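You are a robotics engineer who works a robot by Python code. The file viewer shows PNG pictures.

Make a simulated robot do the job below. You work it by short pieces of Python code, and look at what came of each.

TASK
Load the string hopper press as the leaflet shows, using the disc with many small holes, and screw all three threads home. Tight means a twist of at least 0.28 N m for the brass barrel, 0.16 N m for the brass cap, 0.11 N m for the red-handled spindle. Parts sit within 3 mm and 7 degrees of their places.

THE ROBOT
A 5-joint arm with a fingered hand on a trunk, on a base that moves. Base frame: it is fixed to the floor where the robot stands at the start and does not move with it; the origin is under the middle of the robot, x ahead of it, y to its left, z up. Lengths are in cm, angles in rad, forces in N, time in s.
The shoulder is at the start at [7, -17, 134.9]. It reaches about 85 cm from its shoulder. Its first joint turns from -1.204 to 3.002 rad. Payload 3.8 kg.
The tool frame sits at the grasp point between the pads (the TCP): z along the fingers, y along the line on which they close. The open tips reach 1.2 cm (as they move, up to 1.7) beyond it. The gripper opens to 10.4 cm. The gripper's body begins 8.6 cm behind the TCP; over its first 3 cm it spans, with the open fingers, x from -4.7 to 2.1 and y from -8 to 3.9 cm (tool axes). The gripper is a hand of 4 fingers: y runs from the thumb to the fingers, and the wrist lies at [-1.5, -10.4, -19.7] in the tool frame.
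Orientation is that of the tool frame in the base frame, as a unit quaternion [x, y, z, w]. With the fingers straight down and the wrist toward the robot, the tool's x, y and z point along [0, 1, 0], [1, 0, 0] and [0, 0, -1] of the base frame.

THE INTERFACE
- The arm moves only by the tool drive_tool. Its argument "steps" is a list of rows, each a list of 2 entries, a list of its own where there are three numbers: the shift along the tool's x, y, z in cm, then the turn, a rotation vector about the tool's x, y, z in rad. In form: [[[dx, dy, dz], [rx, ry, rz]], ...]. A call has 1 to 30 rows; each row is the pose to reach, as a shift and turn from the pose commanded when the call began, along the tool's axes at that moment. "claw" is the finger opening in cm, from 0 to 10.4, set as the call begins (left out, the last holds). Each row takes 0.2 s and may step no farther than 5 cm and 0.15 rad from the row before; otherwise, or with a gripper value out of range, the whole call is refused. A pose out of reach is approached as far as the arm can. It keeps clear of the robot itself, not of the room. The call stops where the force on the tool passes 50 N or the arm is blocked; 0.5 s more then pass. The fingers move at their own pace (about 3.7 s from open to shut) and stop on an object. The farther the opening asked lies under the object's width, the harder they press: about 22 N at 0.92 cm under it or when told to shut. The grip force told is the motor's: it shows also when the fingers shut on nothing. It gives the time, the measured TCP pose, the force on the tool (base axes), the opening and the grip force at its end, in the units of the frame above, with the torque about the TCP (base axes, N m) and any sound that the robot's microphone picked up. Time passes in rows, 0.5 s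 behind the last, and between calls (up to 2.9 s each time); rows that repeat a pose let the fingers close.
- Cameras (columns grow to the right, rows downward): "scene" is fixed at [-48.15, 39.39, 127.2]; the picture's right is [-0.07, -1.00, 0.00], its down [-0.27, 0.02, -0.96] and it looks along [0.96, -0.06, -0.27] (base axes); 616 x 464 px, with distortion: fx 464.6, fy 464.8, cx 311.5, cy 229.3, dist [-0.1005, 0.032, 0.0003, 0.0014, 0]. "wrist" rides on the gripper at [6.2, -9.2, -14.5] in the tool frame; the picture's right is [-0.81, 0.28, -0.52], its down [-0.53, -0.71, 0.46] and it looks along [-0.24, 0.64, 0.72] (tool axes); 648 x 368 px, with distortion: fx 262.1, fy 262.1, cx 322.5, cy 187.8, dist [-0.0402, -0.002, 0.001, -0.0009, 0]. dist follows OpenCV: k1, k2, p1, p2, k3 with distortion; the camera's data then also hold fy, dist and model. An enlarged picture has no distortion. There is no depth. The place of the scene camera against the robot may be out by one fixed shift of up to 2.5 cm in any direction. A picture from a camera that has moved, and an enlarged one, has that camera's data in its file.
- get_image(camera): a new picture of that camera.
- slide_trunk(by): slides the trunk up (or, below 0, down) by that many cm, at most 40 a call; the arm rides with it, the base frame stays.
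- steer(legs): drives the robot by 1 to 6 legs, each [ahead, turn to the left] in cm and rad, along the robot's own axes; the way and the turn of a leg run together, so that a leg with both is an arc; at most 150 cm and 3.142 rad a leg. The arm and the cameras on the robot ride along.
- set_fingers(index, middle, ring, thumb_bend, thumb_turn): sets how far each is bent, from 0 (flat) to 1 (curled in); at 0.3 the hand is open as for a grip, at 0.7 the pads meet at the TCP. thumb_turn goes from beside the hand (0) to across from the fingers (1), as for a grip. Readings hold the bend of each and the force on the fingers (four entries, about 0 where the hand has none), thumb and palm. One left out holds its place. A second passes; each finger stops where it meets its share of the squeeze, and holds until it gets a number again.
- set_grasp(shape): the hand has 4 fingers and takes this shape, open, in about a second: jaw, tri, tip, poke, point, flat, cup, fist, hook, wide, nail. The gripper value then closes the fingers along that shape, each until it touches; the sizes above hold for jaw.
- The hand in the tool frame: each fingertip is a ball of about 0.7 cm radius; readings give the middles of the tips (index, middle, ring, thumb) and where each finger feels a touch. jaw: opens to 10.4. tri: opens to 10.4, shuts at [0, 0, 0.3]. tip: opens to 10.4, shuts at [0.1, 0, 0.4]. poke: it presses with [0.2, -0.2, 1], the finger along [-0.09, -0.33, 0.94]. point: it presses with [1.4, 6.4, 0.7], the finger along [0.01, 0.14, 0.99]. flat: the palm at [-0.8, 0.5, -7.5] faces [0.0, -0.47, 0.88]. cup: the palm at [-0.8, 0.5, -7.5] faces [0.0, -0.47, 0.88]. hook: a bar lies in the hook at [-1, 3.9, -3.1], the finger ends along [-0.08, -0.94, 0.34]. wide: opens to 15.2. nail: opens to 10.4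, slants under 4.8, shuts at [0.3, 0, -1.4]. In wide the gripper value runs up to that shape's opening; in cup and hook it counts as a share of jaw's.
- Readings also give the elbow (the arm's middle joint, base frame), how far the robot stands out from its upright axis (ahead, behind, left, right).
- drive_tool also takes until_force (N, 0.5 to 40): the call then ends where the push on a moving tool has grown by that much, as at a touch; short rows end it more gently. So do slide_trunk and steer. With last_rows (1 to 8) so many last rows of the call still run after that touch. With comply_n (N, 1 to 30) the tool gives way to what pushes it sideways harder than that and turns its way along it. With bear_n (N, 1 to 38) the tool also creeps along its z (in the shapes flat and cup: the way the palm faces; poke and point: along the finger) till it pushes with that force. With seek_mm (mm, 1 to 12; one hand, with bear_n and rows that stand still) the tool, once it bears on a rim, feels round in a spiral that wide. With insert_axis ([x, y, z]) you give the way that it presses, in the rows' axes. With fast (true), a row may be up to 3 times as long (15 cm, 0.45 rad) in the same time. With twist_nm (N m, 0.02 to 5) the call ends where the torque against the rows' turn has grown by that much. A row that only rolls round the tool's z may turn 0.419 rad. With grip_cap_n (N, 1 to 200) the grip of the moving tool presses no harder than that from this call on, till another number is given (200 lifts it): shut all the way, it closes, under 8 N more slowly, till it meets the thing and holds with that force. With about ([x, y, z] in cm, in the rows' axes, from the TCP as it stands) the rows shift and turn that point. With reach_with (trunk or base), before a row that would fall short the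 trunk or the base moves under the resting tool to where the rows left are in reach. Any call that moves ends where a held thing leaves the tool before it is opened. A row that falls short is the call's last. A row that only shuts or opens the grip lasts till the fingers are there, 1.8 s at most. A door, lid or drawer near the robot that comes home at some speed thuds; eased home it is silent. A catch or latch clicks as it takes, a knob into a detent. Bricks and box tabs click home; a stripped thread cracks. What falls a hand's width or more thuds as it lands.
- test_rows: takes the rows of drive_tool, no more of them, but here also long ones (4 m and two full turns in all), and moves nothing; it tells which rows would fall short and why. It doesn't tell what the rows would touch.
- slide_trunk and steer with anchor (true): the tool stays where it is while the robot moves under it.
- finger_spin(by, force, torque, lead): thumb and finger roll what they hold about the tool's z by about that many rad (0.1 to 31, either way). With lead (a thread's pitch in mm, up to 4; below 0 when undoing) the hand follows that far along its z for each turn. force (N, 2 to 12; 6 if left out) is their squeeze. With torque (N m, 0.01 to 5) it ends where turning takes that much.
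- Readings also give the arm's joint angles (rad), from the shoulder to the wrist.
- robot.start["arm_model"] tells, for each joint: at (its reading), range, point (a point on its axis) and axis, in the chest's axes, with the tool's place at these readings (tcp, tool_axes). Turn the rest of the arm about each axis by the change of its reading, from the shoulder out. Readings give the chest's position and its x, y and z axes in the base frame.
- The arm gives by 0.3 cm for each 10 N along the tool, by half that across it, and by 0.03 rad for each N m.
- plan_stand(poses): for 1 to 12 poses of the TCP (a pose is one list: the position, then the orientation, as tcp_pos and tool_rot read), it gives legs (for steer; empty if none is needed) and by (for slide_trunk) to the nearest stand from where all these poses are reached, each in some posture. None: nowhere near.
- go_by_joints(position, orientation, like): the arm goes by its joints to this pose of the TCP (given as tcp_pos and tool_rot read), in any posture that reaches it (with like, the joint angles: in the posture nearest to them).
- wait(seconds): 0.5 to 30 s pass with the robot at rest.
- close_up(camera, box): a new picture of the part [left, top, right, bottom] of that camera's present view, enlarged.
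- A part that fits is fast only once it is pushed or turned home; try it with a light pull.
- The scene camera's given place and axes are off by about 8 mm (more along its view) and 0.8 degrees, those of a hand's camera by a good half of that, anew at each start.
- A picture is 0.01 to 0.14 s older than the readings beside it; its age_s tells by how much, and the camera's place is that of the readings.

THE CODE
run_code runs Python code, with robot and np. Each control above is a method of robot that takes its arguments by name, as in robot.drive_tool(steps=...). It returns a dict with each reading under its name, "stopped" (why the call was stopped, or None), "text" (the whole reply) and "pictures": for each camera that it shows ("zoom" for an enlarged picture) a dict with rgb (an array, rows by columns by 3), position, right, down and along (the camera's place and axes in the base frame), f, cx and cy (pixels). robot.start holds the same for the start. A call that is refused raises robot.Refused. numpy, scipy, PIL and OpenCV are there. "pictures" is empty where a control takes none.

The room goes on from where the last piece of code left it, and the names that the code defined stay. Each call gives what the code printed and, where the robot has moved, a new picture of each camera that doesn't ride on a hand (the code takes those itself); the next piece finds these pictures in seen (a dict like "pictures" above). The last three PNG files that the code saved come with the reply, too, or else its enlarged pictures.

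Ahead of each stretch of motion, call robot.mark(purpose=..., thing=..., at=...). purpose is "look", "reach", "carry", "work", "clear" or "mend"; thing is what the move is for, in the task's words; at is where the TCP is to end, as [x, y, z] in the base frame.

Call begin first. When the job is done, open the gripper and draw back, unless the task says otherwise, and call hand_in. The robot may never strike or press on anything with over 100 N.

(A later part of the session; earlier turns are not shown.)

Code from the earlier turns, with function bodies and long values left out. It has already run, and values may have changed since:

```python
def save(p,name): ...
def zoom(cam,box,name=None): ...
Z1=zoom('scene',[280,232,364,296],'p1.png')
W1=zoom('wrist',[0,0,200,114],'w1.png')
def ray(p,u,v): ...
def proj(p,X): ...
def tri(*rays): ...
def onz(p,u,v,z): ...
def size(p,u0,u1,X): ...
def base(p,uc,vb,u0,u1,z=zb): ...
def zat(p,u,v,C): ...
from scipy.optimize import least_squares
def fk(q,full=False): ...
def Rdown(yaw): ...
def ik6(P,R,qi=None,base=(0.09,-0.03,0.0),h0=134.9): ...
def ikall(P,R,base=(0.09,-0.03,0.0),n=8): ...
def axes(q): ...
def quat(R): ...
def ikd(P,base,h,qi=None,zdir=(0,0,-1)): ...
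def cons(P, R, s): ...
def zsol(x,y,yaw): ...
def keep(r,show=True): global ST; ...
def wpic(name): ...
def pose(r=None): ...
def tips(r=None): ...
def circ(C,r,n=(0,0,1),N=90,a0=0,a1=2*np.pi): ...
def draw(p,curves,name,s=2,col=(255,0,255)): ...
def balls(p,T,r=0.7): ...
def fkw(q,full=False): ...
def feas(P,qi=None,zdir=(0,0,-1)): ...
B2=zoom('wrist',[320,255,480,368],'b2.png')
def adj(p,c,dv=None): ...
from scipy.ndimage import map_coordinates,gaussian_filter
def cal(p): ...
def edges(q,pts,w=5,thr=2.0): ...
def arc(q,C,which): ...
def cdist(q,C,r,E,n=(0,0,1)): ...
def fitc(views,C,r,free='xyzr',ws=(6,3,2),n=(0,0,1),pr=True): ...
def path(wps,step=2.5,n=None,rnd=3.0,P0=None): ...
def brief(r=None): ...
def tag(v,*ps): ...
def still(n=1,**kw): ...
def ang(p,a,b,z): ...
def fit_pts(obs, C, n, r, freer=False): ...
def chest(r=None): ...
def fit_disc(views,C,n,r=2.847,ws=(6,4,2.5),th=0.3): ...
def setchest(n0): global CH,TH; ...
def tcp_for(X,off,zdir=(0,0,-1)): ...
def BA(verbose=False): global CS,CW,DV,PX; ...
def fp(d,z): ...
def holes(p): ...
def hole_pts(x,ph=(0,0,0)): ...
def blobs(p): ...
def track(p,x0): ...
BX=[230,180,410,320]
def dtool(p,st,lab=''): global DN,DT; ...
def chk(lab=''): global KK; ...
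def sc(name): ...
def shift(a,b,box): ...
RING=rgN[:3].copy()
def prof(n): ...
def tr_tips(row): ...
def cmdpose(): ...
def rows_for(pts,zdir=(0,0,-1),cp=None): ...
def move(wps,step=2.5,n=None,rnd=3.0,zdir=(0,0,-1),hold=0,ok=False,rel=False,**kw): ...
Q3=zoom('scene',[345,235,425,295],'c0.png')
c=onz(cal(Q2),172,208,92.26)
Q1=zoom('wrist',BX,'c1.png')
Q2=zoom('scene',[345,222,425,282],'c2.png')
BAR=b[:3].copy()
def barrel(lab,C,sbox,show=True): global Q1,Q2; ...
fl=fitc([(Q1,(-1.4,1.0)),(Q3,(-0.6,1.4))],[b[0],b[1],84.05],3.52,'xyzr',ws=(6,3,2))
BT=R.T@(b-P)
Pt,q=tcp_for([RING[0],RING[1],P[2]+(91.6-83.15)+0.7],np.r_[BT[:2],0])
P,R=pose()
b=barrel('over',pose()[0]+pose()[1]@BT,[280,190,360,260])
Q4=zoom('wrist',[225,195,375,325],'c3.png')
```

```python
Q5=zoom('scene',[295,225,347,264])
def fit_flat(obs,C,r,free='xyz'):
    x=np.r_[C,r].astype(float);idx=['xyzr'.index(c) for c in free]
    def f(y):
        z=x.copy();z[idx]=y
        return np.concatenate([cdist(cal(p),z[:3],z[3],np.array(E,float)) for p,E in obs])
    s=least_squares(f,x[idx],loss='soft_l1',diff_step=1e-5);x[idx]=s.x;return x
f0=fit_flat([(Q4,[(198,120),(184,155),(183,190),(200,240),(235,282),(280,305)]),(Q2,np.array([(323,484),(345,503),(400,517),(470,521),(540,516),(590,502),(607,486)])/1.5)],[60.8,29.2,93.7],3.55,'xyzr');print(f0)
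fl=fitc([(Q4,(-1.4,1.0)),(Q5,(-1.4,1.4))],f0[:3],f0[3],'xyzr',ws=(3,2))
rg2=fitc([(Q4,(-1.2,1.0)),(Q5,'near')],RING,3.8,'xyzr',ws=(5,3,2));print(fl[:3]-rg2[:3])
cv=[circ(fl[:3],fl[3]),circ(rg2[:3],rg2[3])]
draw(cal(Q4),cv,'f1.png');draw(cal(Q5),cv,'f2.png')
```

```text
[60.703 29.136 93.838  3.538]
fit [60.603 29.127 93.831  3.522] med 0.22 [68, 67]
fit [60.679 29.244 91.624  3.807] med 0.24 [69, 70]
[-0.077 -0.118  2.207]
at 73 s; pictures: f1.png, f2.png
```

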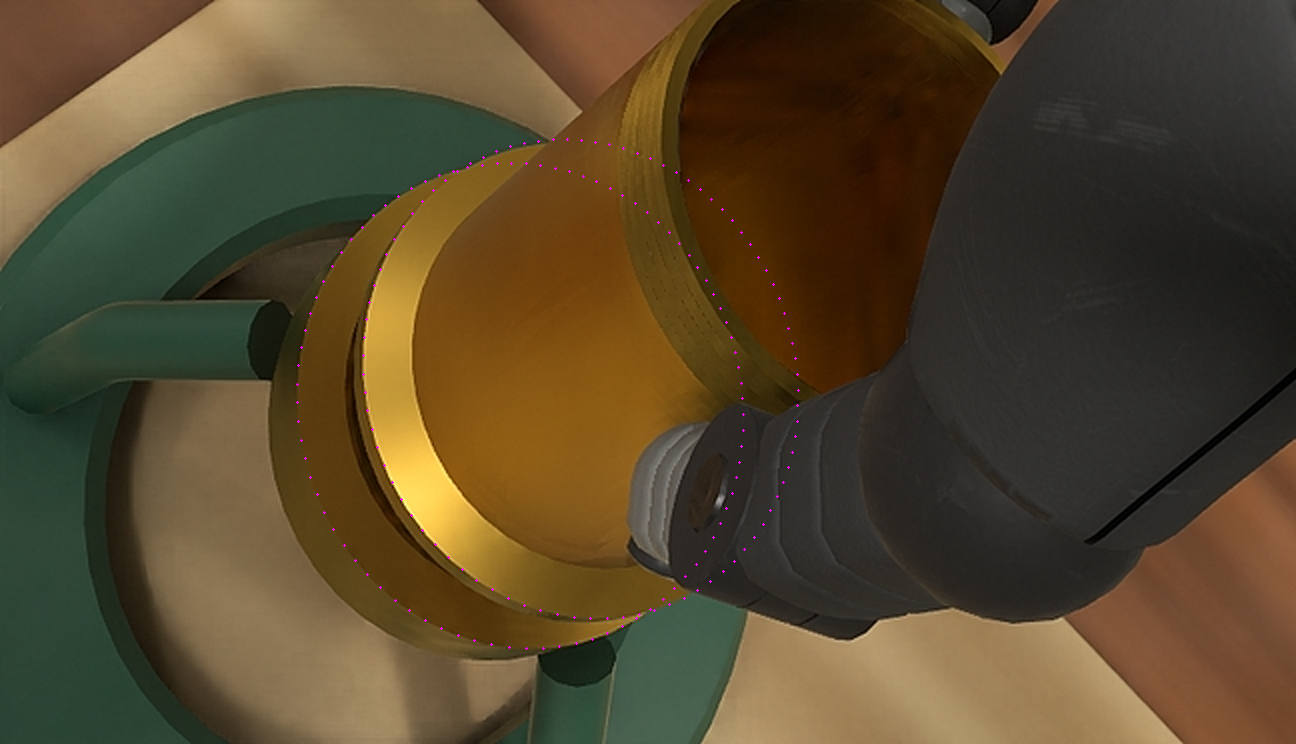

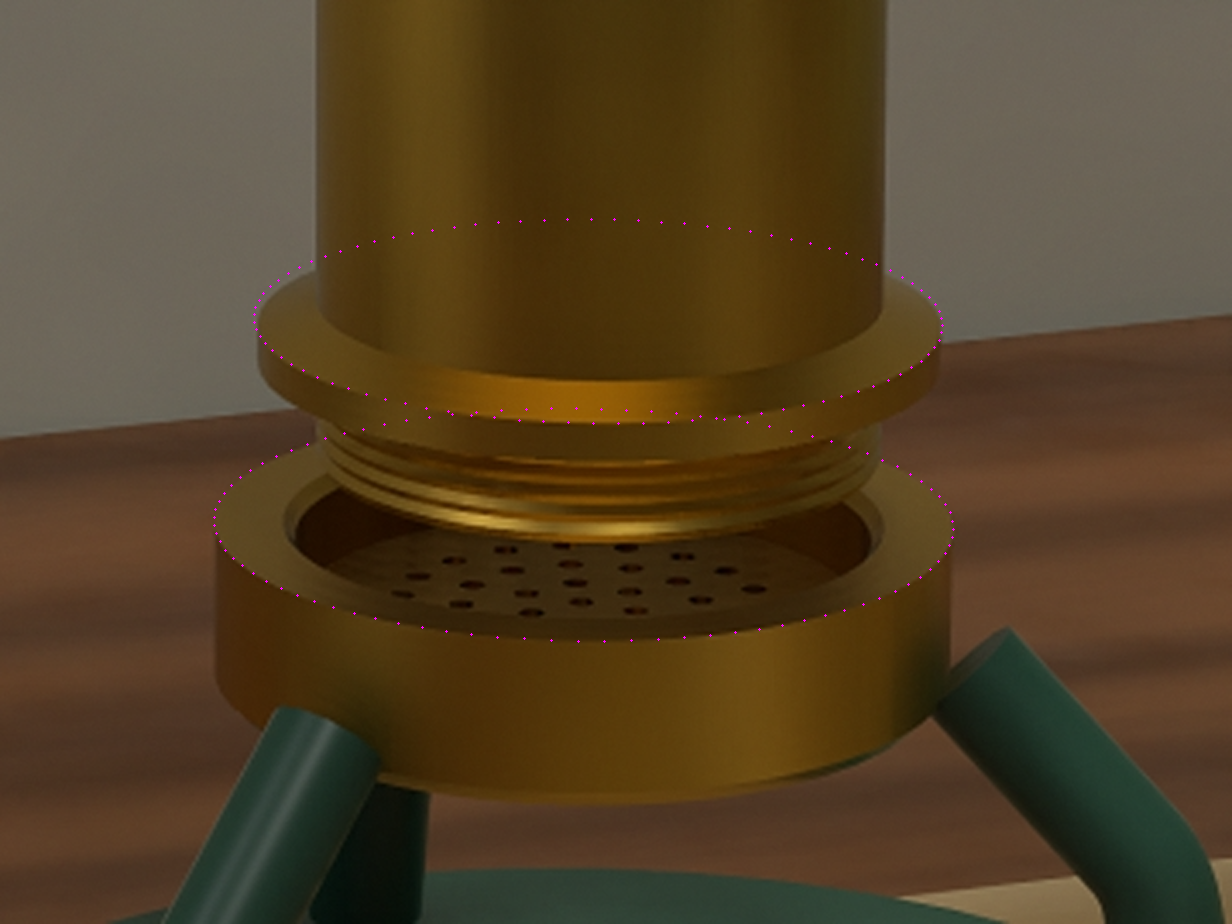

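```python
r=move([[0.08,0.13,-0.4],[0.08,0.13,-1.6]],rel=True,n=8,rnd=0.1,until_force=6,ok=True)
def flange(show=True):
    global Q4,Q5,fl,rg2
    Q4=zoom('wrist',[225,195,375,325]);Q5=zoom('scene',[295,225,347,264])
    rg2=fitc([(Q4,(-1.2,1.0)),(Q5,'near')],RING,3.805,'xyz',ws=(5,3,2),pr=False)
    q=cal(Q5);im=gaussian_filter(q['rgb'].astype(float),(0.8,0.8,0));zs=np.arange(0.3,2.4,0.02);sc_=[]
    a0,a1=arc(q,rg2[:3],(-1.2,1.2))
    def g(z):
        uv=proj(q,circ(rg2[:3]+[0,0,z],3.522,(0,0,1),50,a0,a1))
        return np.median(np.linalg.norm(np.stack([map_coordinates(im[...,c],[uv[:,1]-1,uv[:,0]],order=1)-map_coordinates(im[...,c],[uv[:,1]+1,uv[:,0]],order=1) for c in range(3)],1),axis=1))
    sc_=[g(z)+g(z-0.4) for z in zs];z=zs[int(np.argmax(sc_))]
    fl=fitc([(Q4,(-1.4,1.0)),(Q5,(-1.4,1.4))],rg2[:3]+[0,0,z],3.522,'xyz',ws=(3,2),pr=False)
    print('>> flange over ring',round(z,2),fl[:3]-rg2[:3],'ring',rg2[:3])
    cv=[circ(fl[:3],fl[3]),circ(rg2[:3],rg2[3])]
    if show: draw(cal(Q4),cv,'f1.png',s=1.5);draw(cal(Q5),cv,'f2.png',s=1.5)
flange();Q2=zoom('scene',[280,195,360,265],'f3.png')
```

```text
8 rows
t 74.5 stopped stopped in row 7: the force on the tool changed by as much as was asked; the commanded pose now lies on the row's line, as far along as the tool got P [60.94 29.41 98.78] z [-0.004  0.    -1.   ] yaw 0.572 F [-0.3, 0.9, -6.5] T [0.0, -0.02, 0.02]
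grip_width: 4.75 | grasp_force: 18.2 | shape: tri | bend: [0.52, 0.52, 1.0, 0.53, 1.0] | finger forces: [9.2, 9.0, 0.1, 0.0, 17.3, 0.0] | fingertips: [[0.81, 2.98, 0.43], [-0.88, 3.03, 0.37], [-2.46, -0.37, -6.62], [-0.09, -3.52, 0.34]] | touch: [[0.77, 2.63, 0.39], [-0.69, 2.66, 0.35], -, [-0.05, -3.03, 0.27]] | joint angles: [0.571, 0.129, 0.0, 1.473, 0.0, -1.414, 0.187] | joints allow a turn about the tool's z of: [0.0, 0.0] | stopped in row 7: the force on the tool changed by as much as was asked; the commanded pose now lies on the row's line, as far along as the tool got
>> flange over ring 0.74 [ 0.02  -0.005  0.743] ring [60.715 29.213 91.612]
at 75 s; pictures: scene, f1.png, f2.png, f3.png
```

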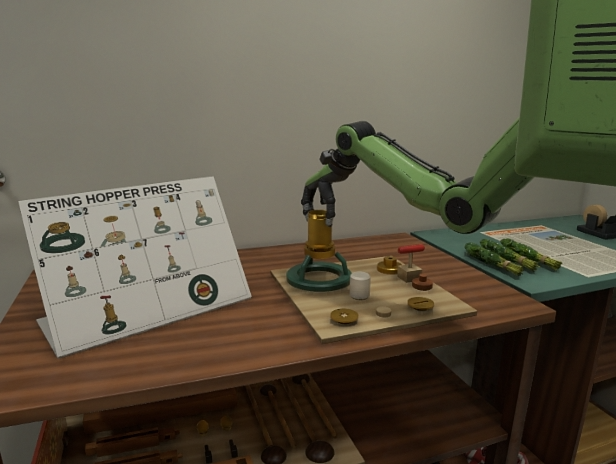

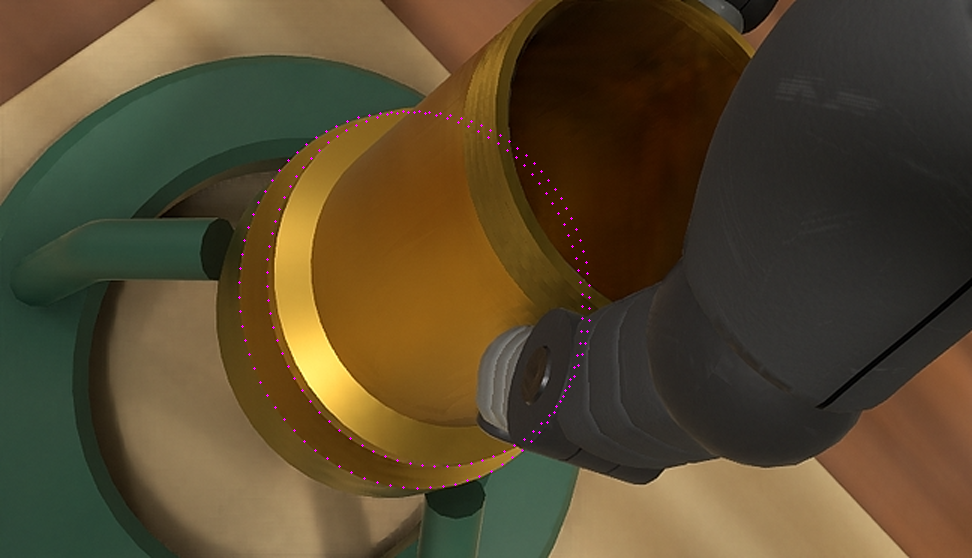

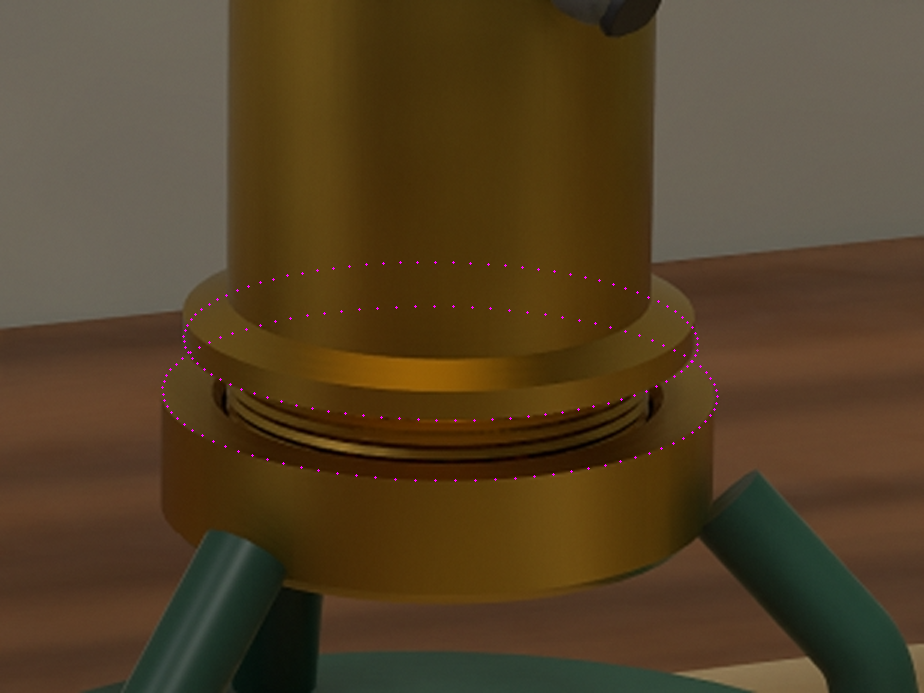

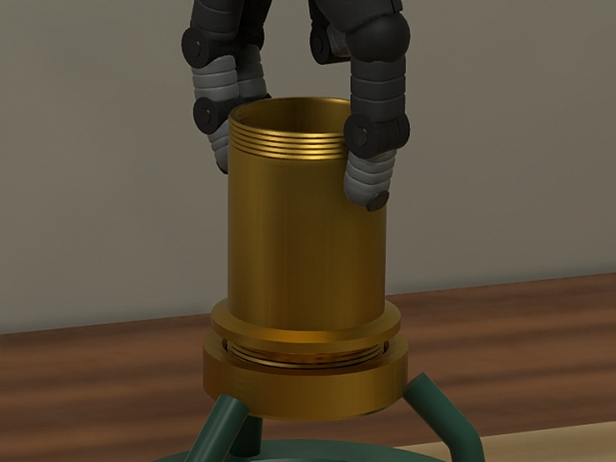

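```python
robot.mark(purpose='work',thing='brass barrel',at=[60.9,29.3,98.2])
try:
    r=keep(robot.finger_spin(by=0.5,force=10,lead=2),False);brief()
    flange()
except robot.Refused as ex: print('refused',ex)
```

```text
t 79.5 stopped None P [60.89 29.34 98.83] z [-0.002  0.001 -1.   ] yaw 0.574 F [-0.6, -0.4, 0.0] T [0.01, 0.01, -0.02]
grip_width: 6.3 | grasp_force: 0.0 | shape: tri | bend: [0.48, 0.48, 0.97, 0.43, 1.0] | finger forces: [0.1, 0.0, 0.0, 0.1, 0.0, 0.0] | fingertips: [[1.17, 3.56, 0.36], [-0.75, 3.59, 0.36], [-2.52, -0.63, -5.86], [-0.26, -4.03, 0.3]] | joint angles: [0.572, 0.129, 0.0, 1.475, 0.0, -1.414, 0.187] | fingers rolled: 0.506 | strokes: 2
>> flange over ring 0.3 [ 0.17  -0.031  0.259] ring [60.783 29.209 91.587]
at 80 s; pictures: scene, f1.png, f2.png
```

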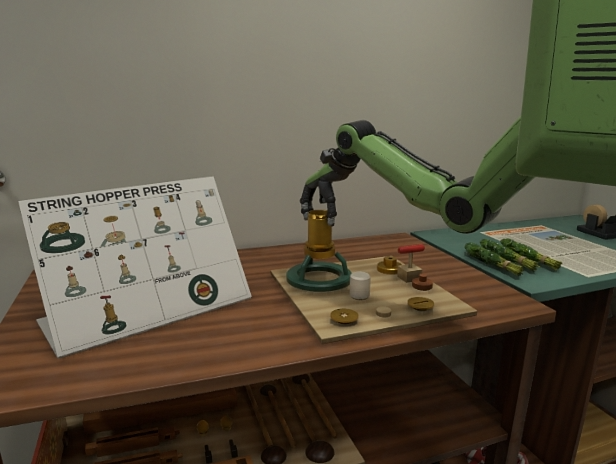

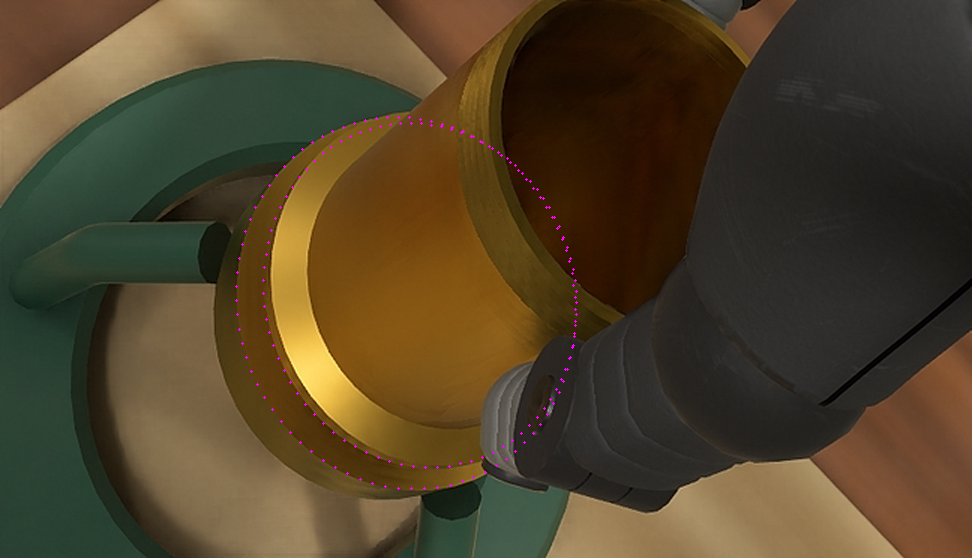

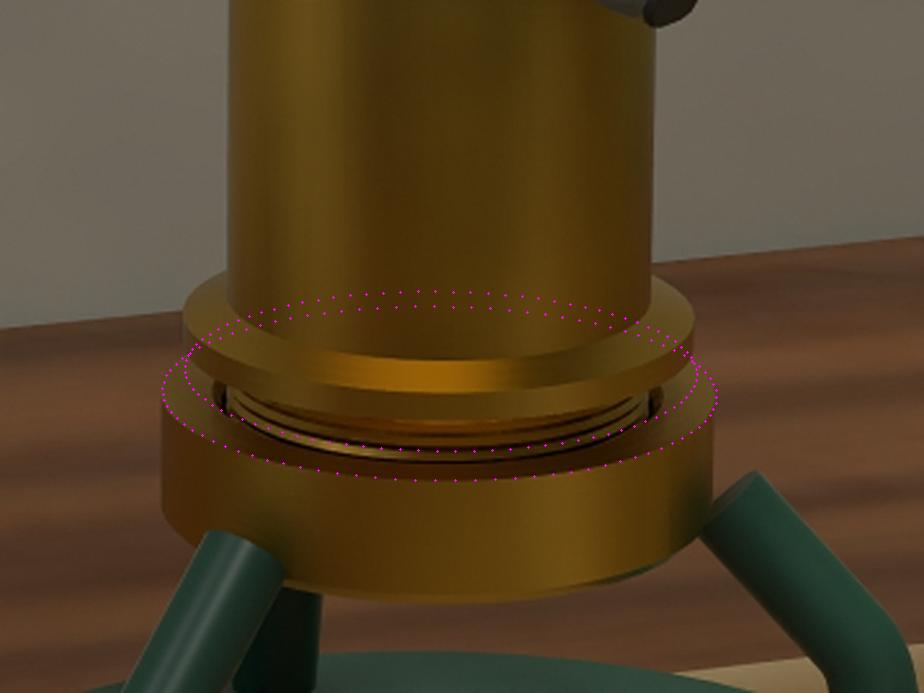

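```python
def vprof(p,u0,u1):
    g=gaussian_filter(p['rgb'].astype(float)[:,u0:u1].mean(1),(0.7,0));d=np.linalg.norm(np.gradient(g,axis=0),axis=1)
    pk=[i for i in range(2,len(d)-2) if d[i]>d[i-1] and d[i]>=d[i+1] and d[i]>1.8]
    return [(round(float(i+(d[i-1]-d[i+1])/(2*(d[i-1]-2*d[i]+d[i+1]))),1),int(d[i])) for i in pk]
SBX=[280,195,360,265]
Y0=zoom('scene',SBX);print(vprof(Q5,280,305));print(shift(Q2,Y0,[240,110,330,170]))
r=keep(robot.finger_spin(by=4.0,force=10,lead=2,torque=0.33),False);brief()
Y1=zoom('scene',SBX,'f1.png');Q5=zoom('scene',[295,225,347,264],'f2.png');print(vprof(Q5,280,305));print(shift(Y0,Y1,[240,110,330,170]),Y1['f']/112)
```

```text
[(240.0, 37), (261.4, 25), (279.7, 10), (282.9, 10), (287.9, 16), (291.4, 14), (296.9, 21), (301.0, 17), (306.6, 21), (309.2, 17), (320.0, 11), (396.0, 4), (402.2, 6), (433.8, 11)]
[1.699 0.704]
t 102.3 stopped None P [60.72 29.32 98.73] z [-0.002  0.001 -1.   ] yaw 0.574 F [-0.4, -0.7, -0.3] T [0.01, 0.02, -0.01]
mean force: [0.91, 0.65, 0.08] | grip_width: 6.25 | grasp_force: 0.1 | shape: tri | bend: [0.48, 0.48, 0.97, 0.43, 1.0] | finger forces: [0.1, 0.0, 0.1, 0.1, 0.0, 0.0] | fingertips: [[1.19, 3.42, 0.4], [-0.75, 3.59, 0.36], [-2.5, -0.75, -5.82], [-0.32, -4.09, 0.25]] | joint angles: [0.569, 0.127, 0.0, 1.473, 0.0, -1.41, 0.187] | fingers rolled: 3.997 | strokes: 10
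[(248.3, 33), (269.3, 30), (288.1, 4), (289.9, 3), (295.7, 22), (299.7, 20), (305.2, 33), (308.7, 20), (320.3, 11), (396.2, 4), (402.3, 6), (433.9, 11)]
[1.591 4.744] 27.33660714285714
at 102 s; pictures: scene, f1.png, f2.png
```

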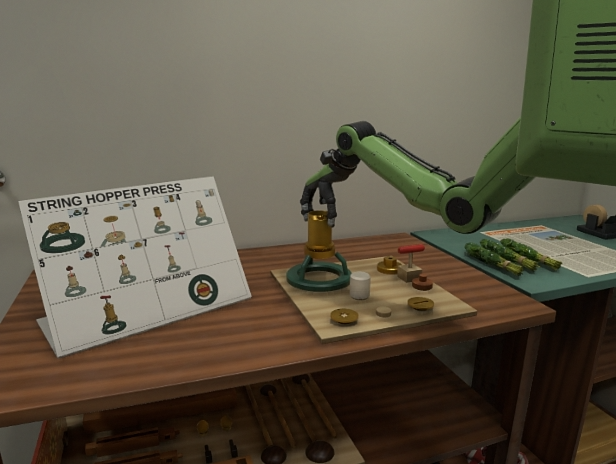

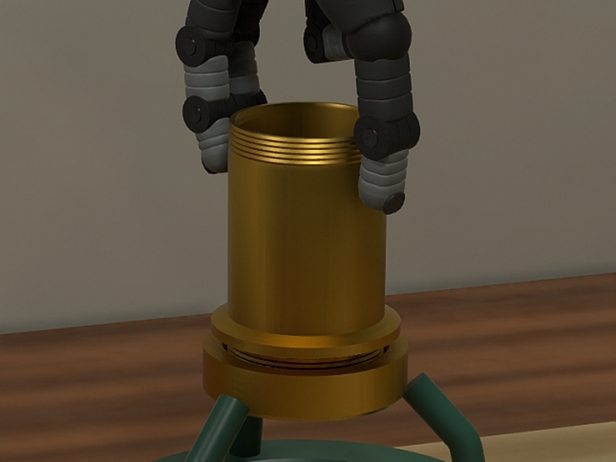

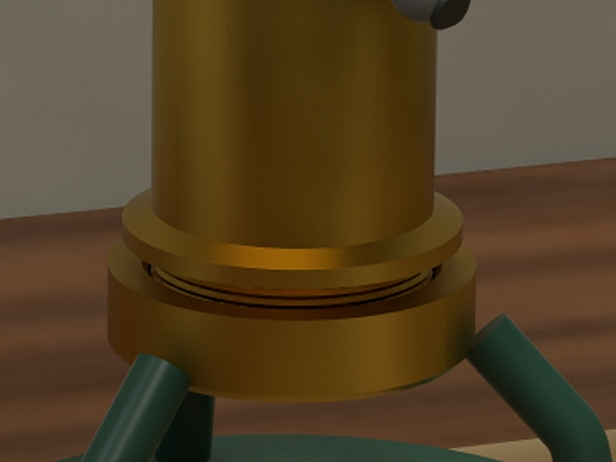

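```python
r=keep(robot.finger_spin(by=15.0,force=12,lead=2.6,torque=0.35),False);brief()
Y1=zoom('scene',SBX,'f1.png');Q5=zoom('scene',[295,225,347,264],'f2.png');print(vprof(Q5,280,305));print(shift(Y0,Y1,[240,110,330,170]))
```

```text
t 154.2 stopped the twist at the wrist rose to the torque asked for P [60.89 29.42 98.31] z [-0.003  0.004 -1.   ] yaw 0.576 F [0.4, -1.0, -0.5] T [0.01, -0.03, 0.0]
mean force: [0.77, 0.08, -0.02] | grip_width: 6.16 | grasp_force: 0.1 | shape: tri | bend: [0.47, 0.49, 0.98, 0.45, 0.97] | finger forces: [0.1, 0.1, 0.0, 0.1, 0.0, 0.1] | fingertips: [[0.53, 3.59, 0.37], [-1.5, 3.4, 0.46], [-2.48, -0.65, -5.87], [0.42, -4.03, 0.29]] | joint angles: [0.565, 0.127, 0.0, 1.464, 0.0, -1.395, 0.183] | fingers rolled: 11.065 | strokes: 25 | stopped: the twist at the wrist rose to the torque asked for
[(270.0, 27), (291.5, 28), (310.6, 22), (317.1, 6), (322.2, 17), (398.1, 2), (404.7, 7), (435.8, 12)]
[-0.959 17.023]
at 154 s; pictures: scene, f1.png, f2.png
```

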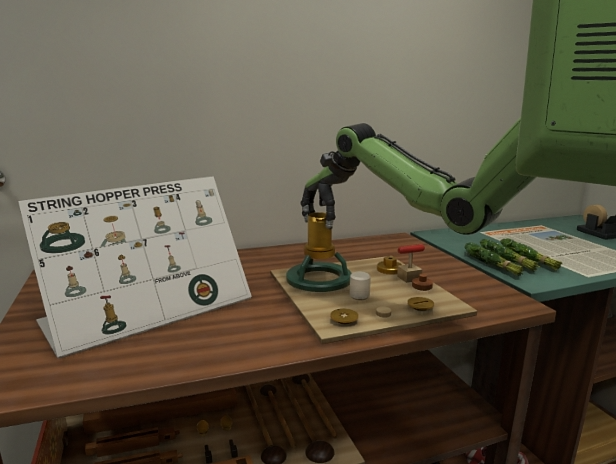

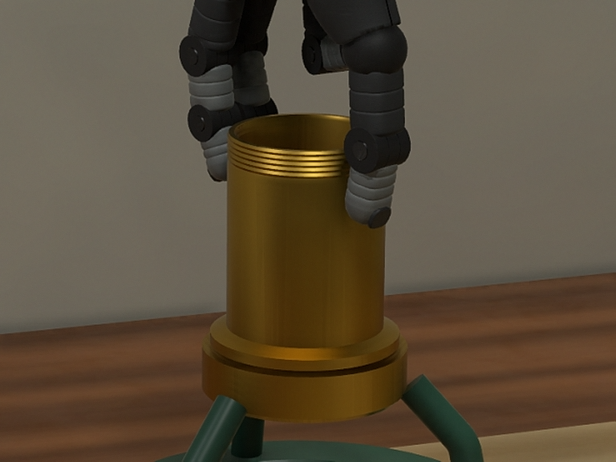

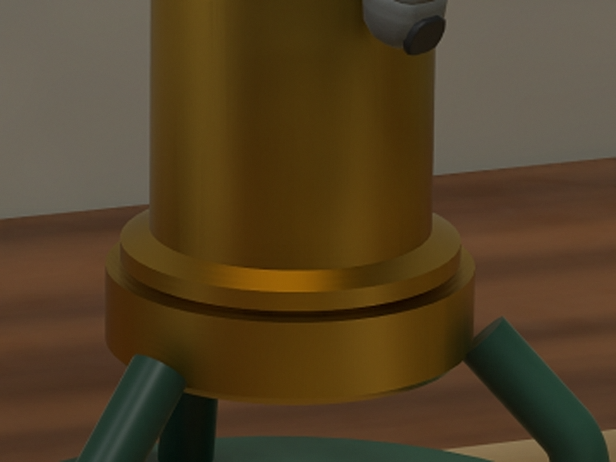

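```python
Ya=zoom('scene',[280,232,364,296])
r=keep(robot.finger_spin(by=0.4,force=12,lead=2.6,torque=0.37),False);brief()
Yb=zoom('scene',[280,232,364,296],'f1.png');Q5=zoom('scene',[295,225,347,264],'f2.png');print(vprof(Q5,280,305))
for a,b_ in ((Z1,Ya),(Ya,Yb)): print(shift(a,b_,[135,300,195,360]),shift(a,b_,[450,270,505,320]),shift(a,b_,[40,300,100,400]))
```

```text
t 159.4 stopped the twist at the wrist rose to the torque asked for P [60.89 29.39 98.29] z [-0.003  0.004 -1.   ] yaw 0.576 F [0.4, -0.2, -0.4] T [0.03, -0.03, -0.01]
mean force: [1.06, 0.51, 0.07] | grip_width: 6.01 | grasp_force: 0.1 | shape: tri | bend: [0.48, 0.5, 0.97, 0.45, 0.98] | finger forces: [0.0, 0.0, 0.1, 0.1, 0.0, 0.1] | fingertips: [[0.72, 3.48, 0.37], [-1.32, 3.37, 0.41], [-2.5, -0.69, -5.78], [0.29, -4.09, 0.29]] | joint angles: [0.565, 0.127, 0.0, 1.464, 0.0, -1.395, 0.183] | fingers rolled: 0.14 | strokes: 1 | stopped: the twist at the wrist rose to the torque asked for
[(270.2, 27), (291.5, 28), (310.6, 22), (317.0, 6), (322.3, 17), (398.1, 2), (404.7, 7), (435.8, 12)]
[-3.594  1.172] [-1.653  2.601] [-1.731  0.847]
[-0.001  0.016] [0.003 0.022] [0.023 0.004]
at 159 s; pictures: scene, f1.png, f2.png
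```

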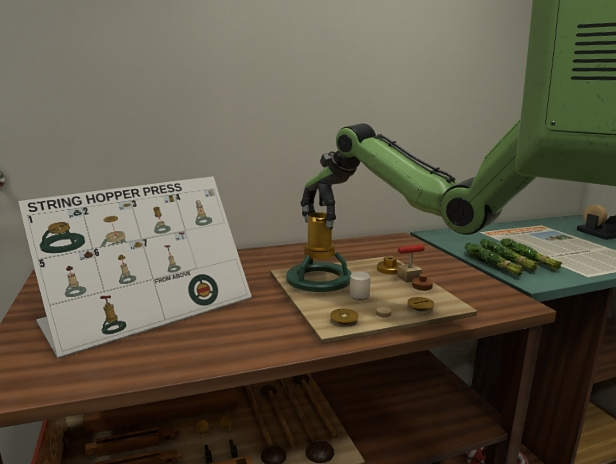

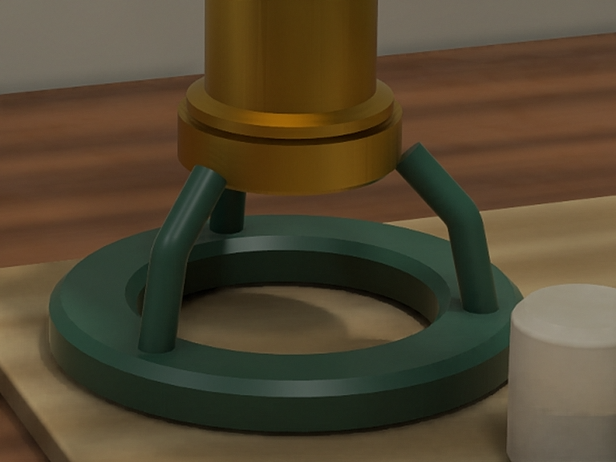

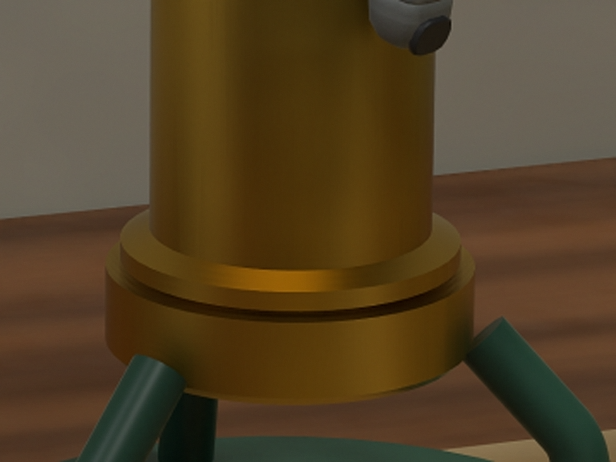

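```python
DO=PX['dough'].copy()
robot.mark(purpose='reach',thing='dough',at=[DO[0],DO[1],88.0])
P=pose()[0]
r=move([[P[0],P[1],103],[DO[0]+1.0,DO[1]+0.7,103],[DO[0],DO[1],91.0]],n=13,rnd=2.5,claw=6.9,grip_cap_n=200)
R1=zoom('wrist',BX,'c1.png');R2=zoom('scene',[325,245,400,305],'c2.png')
d=fitc([(R1,'far'),(R2,'all')],DO,1.9,'xyzr',ws=(8,4,2));P,R=pose();print(R.T@(d[:3]-P))
cv=[circ(d[:3],d[3]),circ(d[:3]-[0,0,0.4],2.33)]
draw(cal(R1),cv,'c1.png',s=1.5);draw(cal(R2),cv,'c2.png',s=1.5)
```

```text
13 rows
t 162.6 stopped None P [49.6 21.1 90.9] z [-0.003 -0.001 -1.   ] yaw 0.619 F [-0.5, 0.3, 0.3] T [-0.02, 0.02, 0.01]
grip_width: 6.86 | grasp_force: 0.1 | shape: tri | bend: [0.44, 0.44, 0.95, 0.44, 0.99] | finger forces: [0.1, 0.0, 0.1, 0.0, 0.0, 0.0] | fingertips: [[0.86, 4.14, 0.43], [-0.92, 4.17, 0.38], [-2.56, -0.7, -5.49], [0.07, -4.17, 0.29]] | joint angles: [0.103, 0.119, 0.0, 1.895, 0.0, -1.363, 0.199] | joints allow a turn about the tool's z of: [0.0, 0.0]
fit [49.879 21.001 88.541  1.901] med 0.33 [49, 68]
[-0.245  0.176  2.358]
at 163 s; pictures: scene, c1.png, c2.png
```

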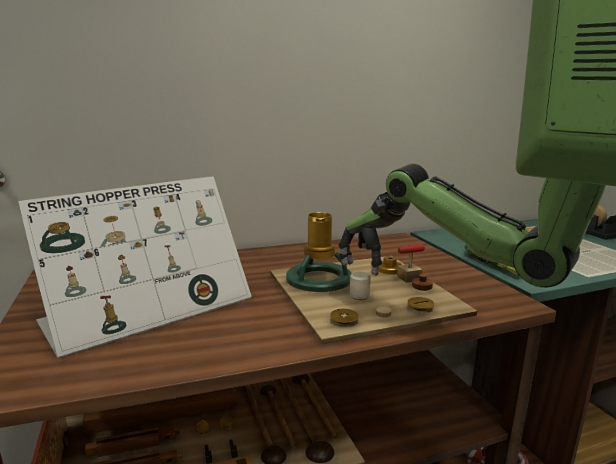

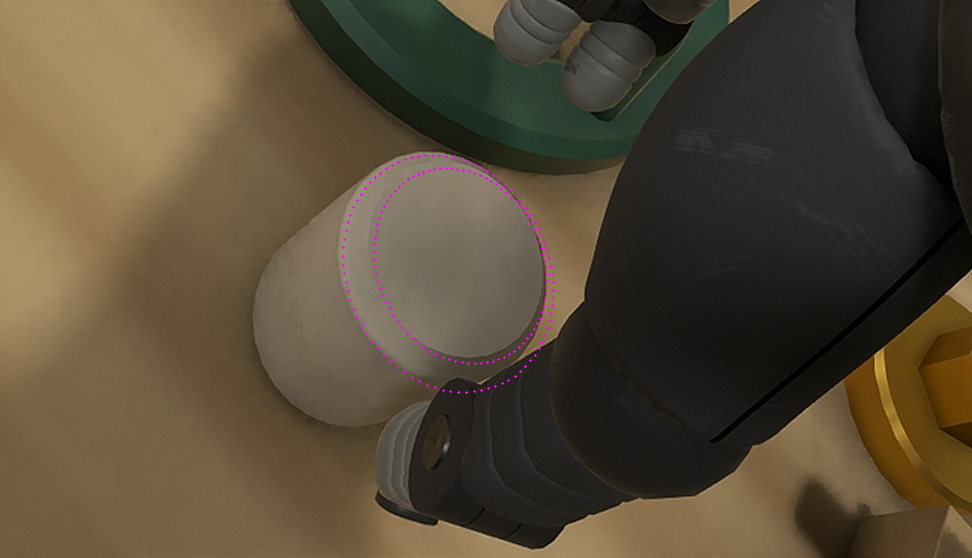

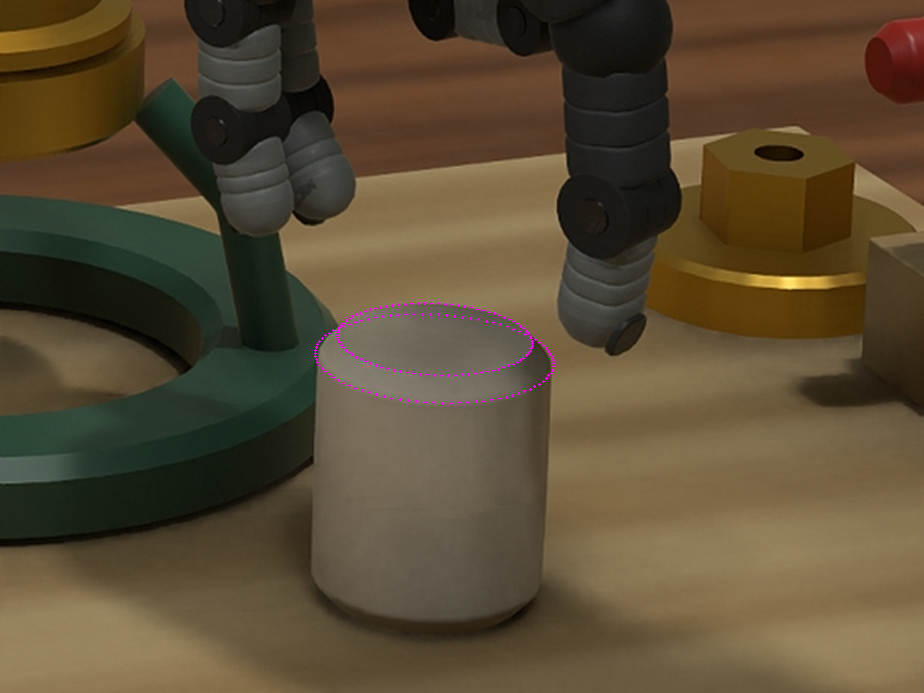

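```python
DO=np.array([49.72,21.04,88.6])
Pt,q=tcp_for([DO[0],DO[1],87.9],np.array([0.05,0,0]))
r=move([Pt],n=4,claw=5.6)
r=still(3,claw=3.0,grip_cap_n=6)
R1=zoom('wrist',BX,'c0.png')
assert 3.6<ST['grip_width']<4.7 and min(ST['finger forces'][:2])>1.5
BTOP=np.r_[RING[:2]+[-0.05,0.05],99.85]
Pt,q=tcp_for([BTOP[0],BTOP[1],87.9+(99.85-83.15)+0.8],np.array([0.1,-0.05,0]));print(Pt,q)
robot.mark(purpose='carry',thing='dough',at=[Pt[0],Pt[1],101.3])
P=pose()[0]
r=move([[P[0],P[1],Pt[2]+1.2],[Pt[0],Pt[1],Pt[2]+1.0],Pt],n=17,rnd=5)
R1=zoom('wrist',[235,180,415,320],'c1.png');R2=zoom('scene',[285,170,355,230],'c2.png')
```

```text
4 rows
t 163.8 stopped None P [49.9 21.1 87.8] z [-0.003  0.004 -1.   ] yaw 0.619 F [0.2, 0.6, -0.1] T [0.02, -0.02, -0.04]
grip_width: 5.49 | grasp_force: 0.0 | shape: tri | bend: [0.49, 0.49, 0.95, 0.49, 1.0] | finger forces: [0.0, 0.1, 0.1, 0.1, 0.0, 0.0] | fingertips: [[0.78, 3.56, 0.39], [-0.88, 3.46, 0.38], [-2.49, -0.71, -5.53], [-0.05, -3.45, 0.26]] | joint angles: [0.084, 0.115, 0.0, 1.803, 0.0, -1.253, 0.199] | joints allow a turn about the tool's z of: [0.0, 0.0]
t 165.3 stopped None P [49.91 21.09 87.78] z [-0.003  0.004 -1.   ] yaw 0.619 F [0.2, -0.4, -0.3] T [0.03, -0.02, 0.0]
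mean force: [0.2, 0.26, 0.17] | grip_width: 4.05 | grasp_force: 5.7 | shape: tri | bend: [0.54, 0.55, 1.0, 0.54, 1.0] | finger forces: [2.7, 2.9, 0.0, 0.1, 5.3, 0.0] | fingertips: [[0.83, 2.65, 0.42], [-0.88, 2.68, 0.44], [-2.42, -0.63, -6.41], [0.08, -2.78, 0.28]] | touch: [[0.7, 2.18, 0.36], [-0.77, 2.2, 0.34], -, [0.03, -2.34, 0.28]] | joint angles: [0.084, 0.117, 0.0, 1.803, 0.0, -1.251, 0.201] | joints allow a turn about the tool's z of: [0.0, 0.0]
[ 60.792  29.223 105.4  ] [ 0.659  0.135  0.     1.568  0.    -1.594  0.178]
17 rows
t 169.2 stopped None P [ 60.68  29.05 105.28] z [-0.004  0.002 -1.   ] yaw 0.563 F [-0.7, 0.7, -0.8] T [0.01, -0.01, 0.01]
grip_width: 4.05 | grasp_force: 6.0 | shape: tri | bend: [0.55, 0.55, 1.0, 0.55, 1.0] | finger forces: [2.2, 2.4, 0.0, 0.1, 4.8, 0.0] | fingertips: [[0.86, 2.65, 0.41], [-0.86, 2.65, 0.34], [-2.53, -0.4, -6.57], [0.08, -2.78, 0.28]] | touch: [[0.83, 2.18, 0.42], [-0.81, 2.21, 0.49], -, [-0.08, -2.25, 0.3]] | joint angles: [0.653, 0.136, 0.0, 1.58, 0.0, -1.6, 0.185] | joints allow a turn about the tool's z of: [0.0, 0.0]
at 169 s; pictures: scene, c0.png, c1.png, c2.png
```

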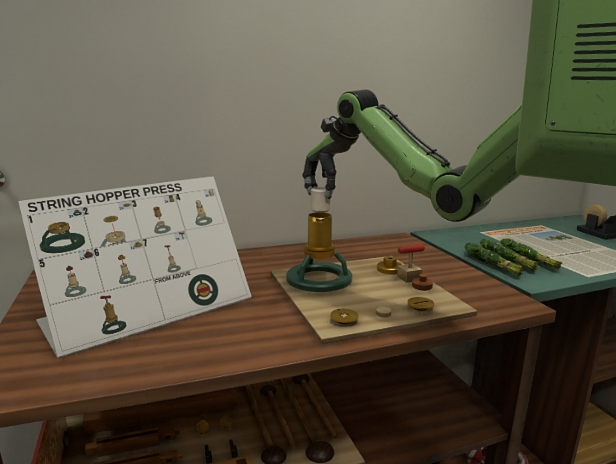

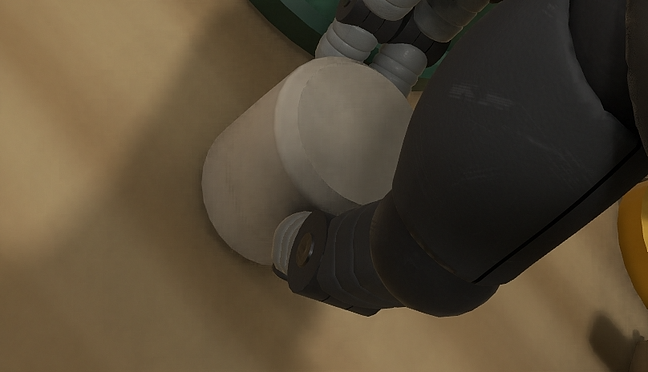

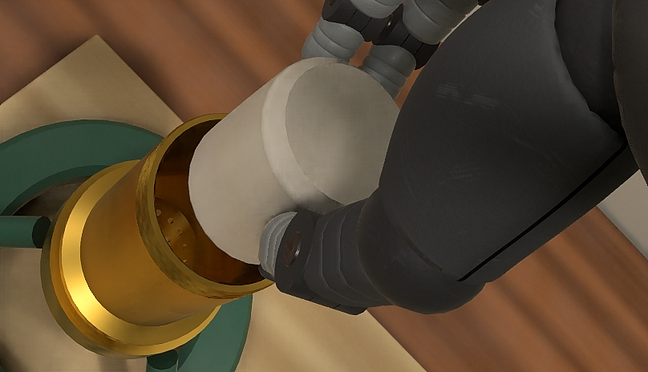

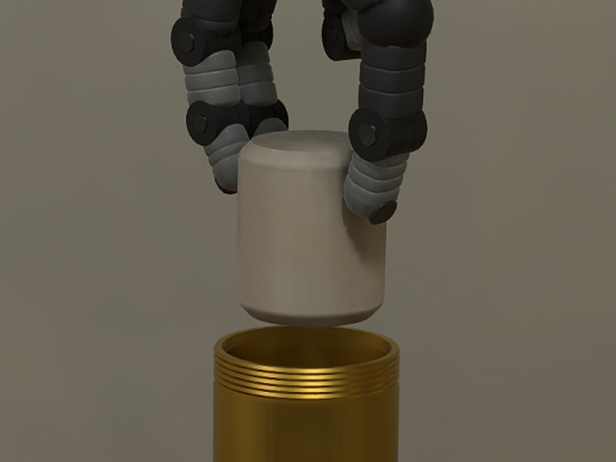

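```python
b0=fit_flat([(R1,[(222,119),(195,123),(170,145),(157,180),(158,220),(180,260),(215,281),(250,284)]),(R2,[(221,346),(240,358),(305,366),(370,360),(392,348)])],BTOP,2.643)
b=fitc([(R1,(-2.0,1.3)),(R2,'near')],b0[:3],2.643,'xyz',ws=(3,2));BTOP=b[:3].copy()
d0=fit_flat([(R1,[(190,170),(190,195),(198,222),(215,246),(238,260),(255,264)]),(R2,[(239,303),(260,313),(311,318),(360,314),(384,303)])],BTOP+[0,0,1.2],2.29);print(d0,d0[:3]-BTOP)
off=(BTOP-d0[:3])[:2];assert np.linalg.norm(off)<0.5
dz=pose()[0][2]-(BTOP[2]+1.45)
r=move([[off[0],off[1],-0.6],[off[0],off[1],-dz]],rel=True,n=7,rnd=0.2,until_force=4,ok=True)
R2=zoom('scene',[285,170,355,230],'c0.png')
assert pose()[0][2]<BTOP[2]+1.8
robot.mark(purpose='clear',thing='dough',at=pose()[0].tolist())
r=still(1,claw=5.3,grip_cap_n=200)
R1=zoom('wrist',[235,180,415,320],'c1.png');R3=zoom('scene',[365,235,445,295],'c2.png')
```

```text
fit [60.552 29.258 99.716  2.643] med 0.3 [70, 70]
[ 60.69   29.12  101.151   2.29 ] [ 0.138 -0.138  1.435]
7 rows
t 171.3 stopped None P [ 60.61  29.29 101.14] z [-0.002  0.001 -1.   ] yaw 0.576 F [0.5, -0.3, -1.4] T [-0.01, -0.03, 0.01]
grip_width: 4.06 | grasp_force: 6.1 | shape: tri | bend: [0.55, 0.55, 1.0, 0.55, 1.0] | finger forces: [2.1, 3.4, 0.0, 0.0, 5.3, 0.1] | fingertips: [[0.86, 2.65, 0.41], [-0.78, 2.72, 0.28], [-2.53, -0.4, -6.57], [0.0, -2.91, 0.27]] | touch: [[0.79, 2.26, 0.37], [-0.69, 2.16, 0.32], -, [0.05, -2.24, 0.32]] | joint angles: [0.593, 0.127, 0.0, 1.527, 0.0, -1.485, 0.18] | joints allow a turn about the tool's z of: [0.0, 0.0]
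t 172.7 stopped None P [ 60.52  29.38 101.3 ] z [-0.002  0.001 -1.   ] yaw 0.576 F [-0.6, -0.6, -0.9] T [-0.03, 0.0, -0.01]
mean force: [0.18, -0.02, -0.52] | grip_width: 5.31 | grasp_force: 0.0 | shape: tri | bend: [0.5, 0.5, 0.96, 0.49, 1.0] | finger forces: [0.1, 0.1, 0.0, 0.1, 0.1, 0.0] | fingertips: [[0.86, 3.3, 0.33], [-0.92, 3.29, 0.34], [-2.47, -0.69, -5.57], [-0.02, -3.56, 0.26]] | joint angles: [0.595, 0.126, 0.0, 1.522, 0.0, -1.482, 0.18] | joints allow a turn about the tool's z of: [0.0, 0.0]
at 173 s; pictures: scene, c0.png, c1.png, c2.png
```

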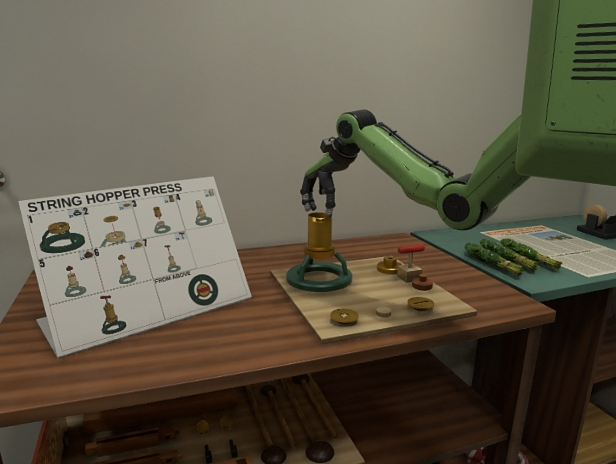

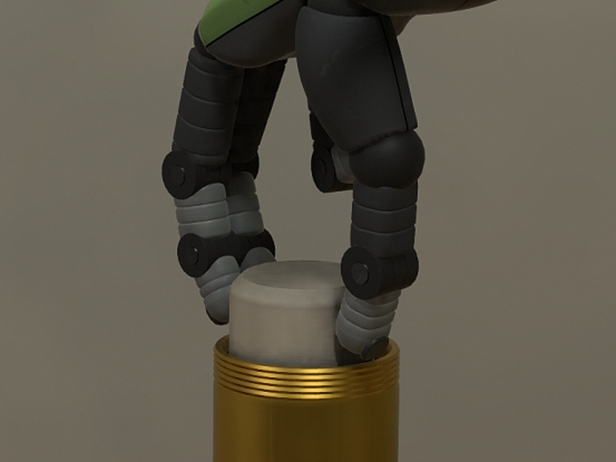

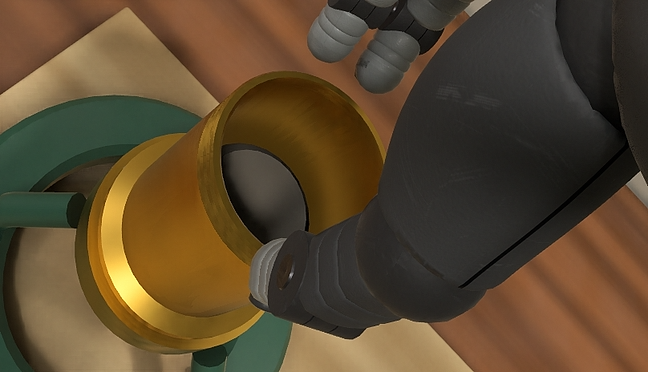

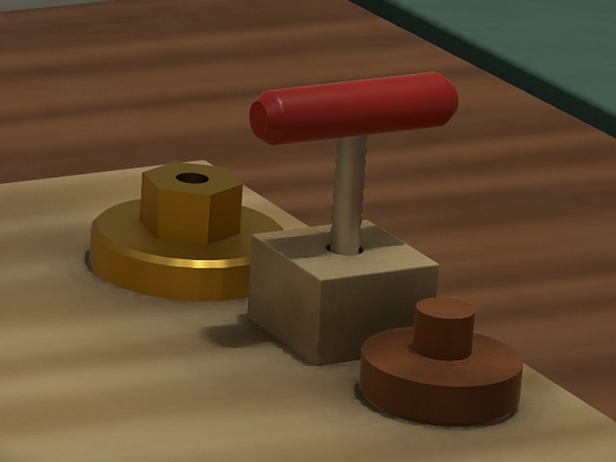

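```python
b=fitc([(R1,(-4.0,0.3))],BTOP,2.643,'xy',ws=(8,4,2))
d0=fit_flat([(R1,[(224,153),(245,149),(270,158),(292,180),(304,205),(306,225)])],[b[0],b[1],96.2],1.9,'z');print('dough top',d0)
kn=fitc([(R3,'all'),(W1,'all'),(B2,'all')],PX['knob'],0.92,ws=(4,2))
pl=fitc([(R3,'near'),(W1,'near'),(B2,'near')],kn[:3]-[0,0,1.6],2.5,ws=(5,3,2))
cp_,e=tri(ray(cal(R3),192,178),ray(cal(B2),383,73));print('cap hole',cp_,e)
ch=fitc([(R3,'all'),(B2,'all')],cp_,0.55,ws=(3,2))
co=fitc([(R3,(-1.4,0.4)),(W1,(0.2,1.4))],[ch[0],ch[1],84.3],3.4,ws=(6,3,2))
for uv in [(141,175),(159,190),(210,193),(242,181),(224,165),(175,163)]: v=onz(cal(R3),*uv,ch[2])-ch[:3];print('hex',v,np.linalg.norm(v),np.degrees(np.arctan2(v[1],v[0])))
h1,e1=tri(ray(cal(R3),259,122),ray(cal(B2),378,112));print('handle left',h1,e1)
h2,e2=tri(ray(cal(R3),452,97),ray(cal(W1),481,124));print('handle right',h2,e2,(h1+h2)/2,np.linalg.norm(h1-h2),np.degrees(np.arctan2(*(h1-h2)[[1,0]])))
print('handle dia',55*np.linalg.norm(h1-cal(R3)['position'])/R3['f'],'rod',29*np.linalg.norm(h1-cal(R3)['position'])/R3['f'])
for uv in [(251,234),(321,279),(438,263),(366,219)]: print('block',onz(cal(R3),*uv,PX['hole'][2]))
for nm,X in (('piston',[kn[0],kn[1],86.1]),('cap',[ch[0],ch[1],85.8]),('spindle',[59.6,6.57,91.6])):
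    q,R,e=feas(X);print(nm,q,np.degrees(np.arctan2(R[1,1],R[0,1])),e)
draw(cal(R3),[circ(x[:3],x[3]) for x in (kn,pl,ch,co)]+[circ([co[0],co[1],83.12],co[3])],'f1.png')
```

```text
fit [60.573 29.21  99.716  2.643] med 0.2 [64]
dough top [60.573 29.21  95.881  1.9  ]
fit [54.285  4.91  86.194  0.901] med 0.52 [69, 69, 68]
fit [54.274  4.915 84.562  2.431] med 0.31 [67, 67, 60]
cap hole [66.416 10.046 86.249] [0.01, 0.01]
fit [66.321 10.065 86.291  0.556] med 0.23 [70, 70]
fit [66.27  10.137 84.291  3.309] med 0.25 [64, 68]
hex [0.373 1.697 0.   ] 1.737804068926924 77.60523812857483
hex [-1.163  1.422  0.   ] 1.8368781648662247 129.2766035219714
hex [-1.556 -0.249  0.   ] 1.5761097290205819 -170.92846583235
hex [-0.426 -1.643  0.   ] 1.6976645340828178 -104.54846167440643
hex [ 1.233 -1.429  0.   ] 1.8872020811928176 -49.198635177188834
hex [1.535 0.232 0.   ] 1.55202336226316 8.603031879573962
handle left [59.274  9.829 90.712] [0.02, 0.02]
handle right [60.506  3.138 91.085] [0.06, 0.06] [59.89   6.483 90.899] 6.81375826297736 100.43356411242982
handle dia 1.8040229822260978 rod 0.9512121179010334
block [61.125  9.326 86.161]
block [56.976  8.117 86.161]
block [58.156  3.934 86.161]
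block [62.31   5.107 86.161]
piston [-0.151  0.482  0.     1.888  0.    -1.265  0.867] 6.630549920701636 3.999999598217183e-06
cap [ 0.262  0.424  0.     1.378  0.    -1.15   0.722] 3.5530931591088746 3.999999602655245e-06
spindle [ 0.066  0.501  0.     1.839  0.    -1.487  0.923] -3.2375298742601304 3.999999598214288e-06
at 173 s; pictures: f1.png
```

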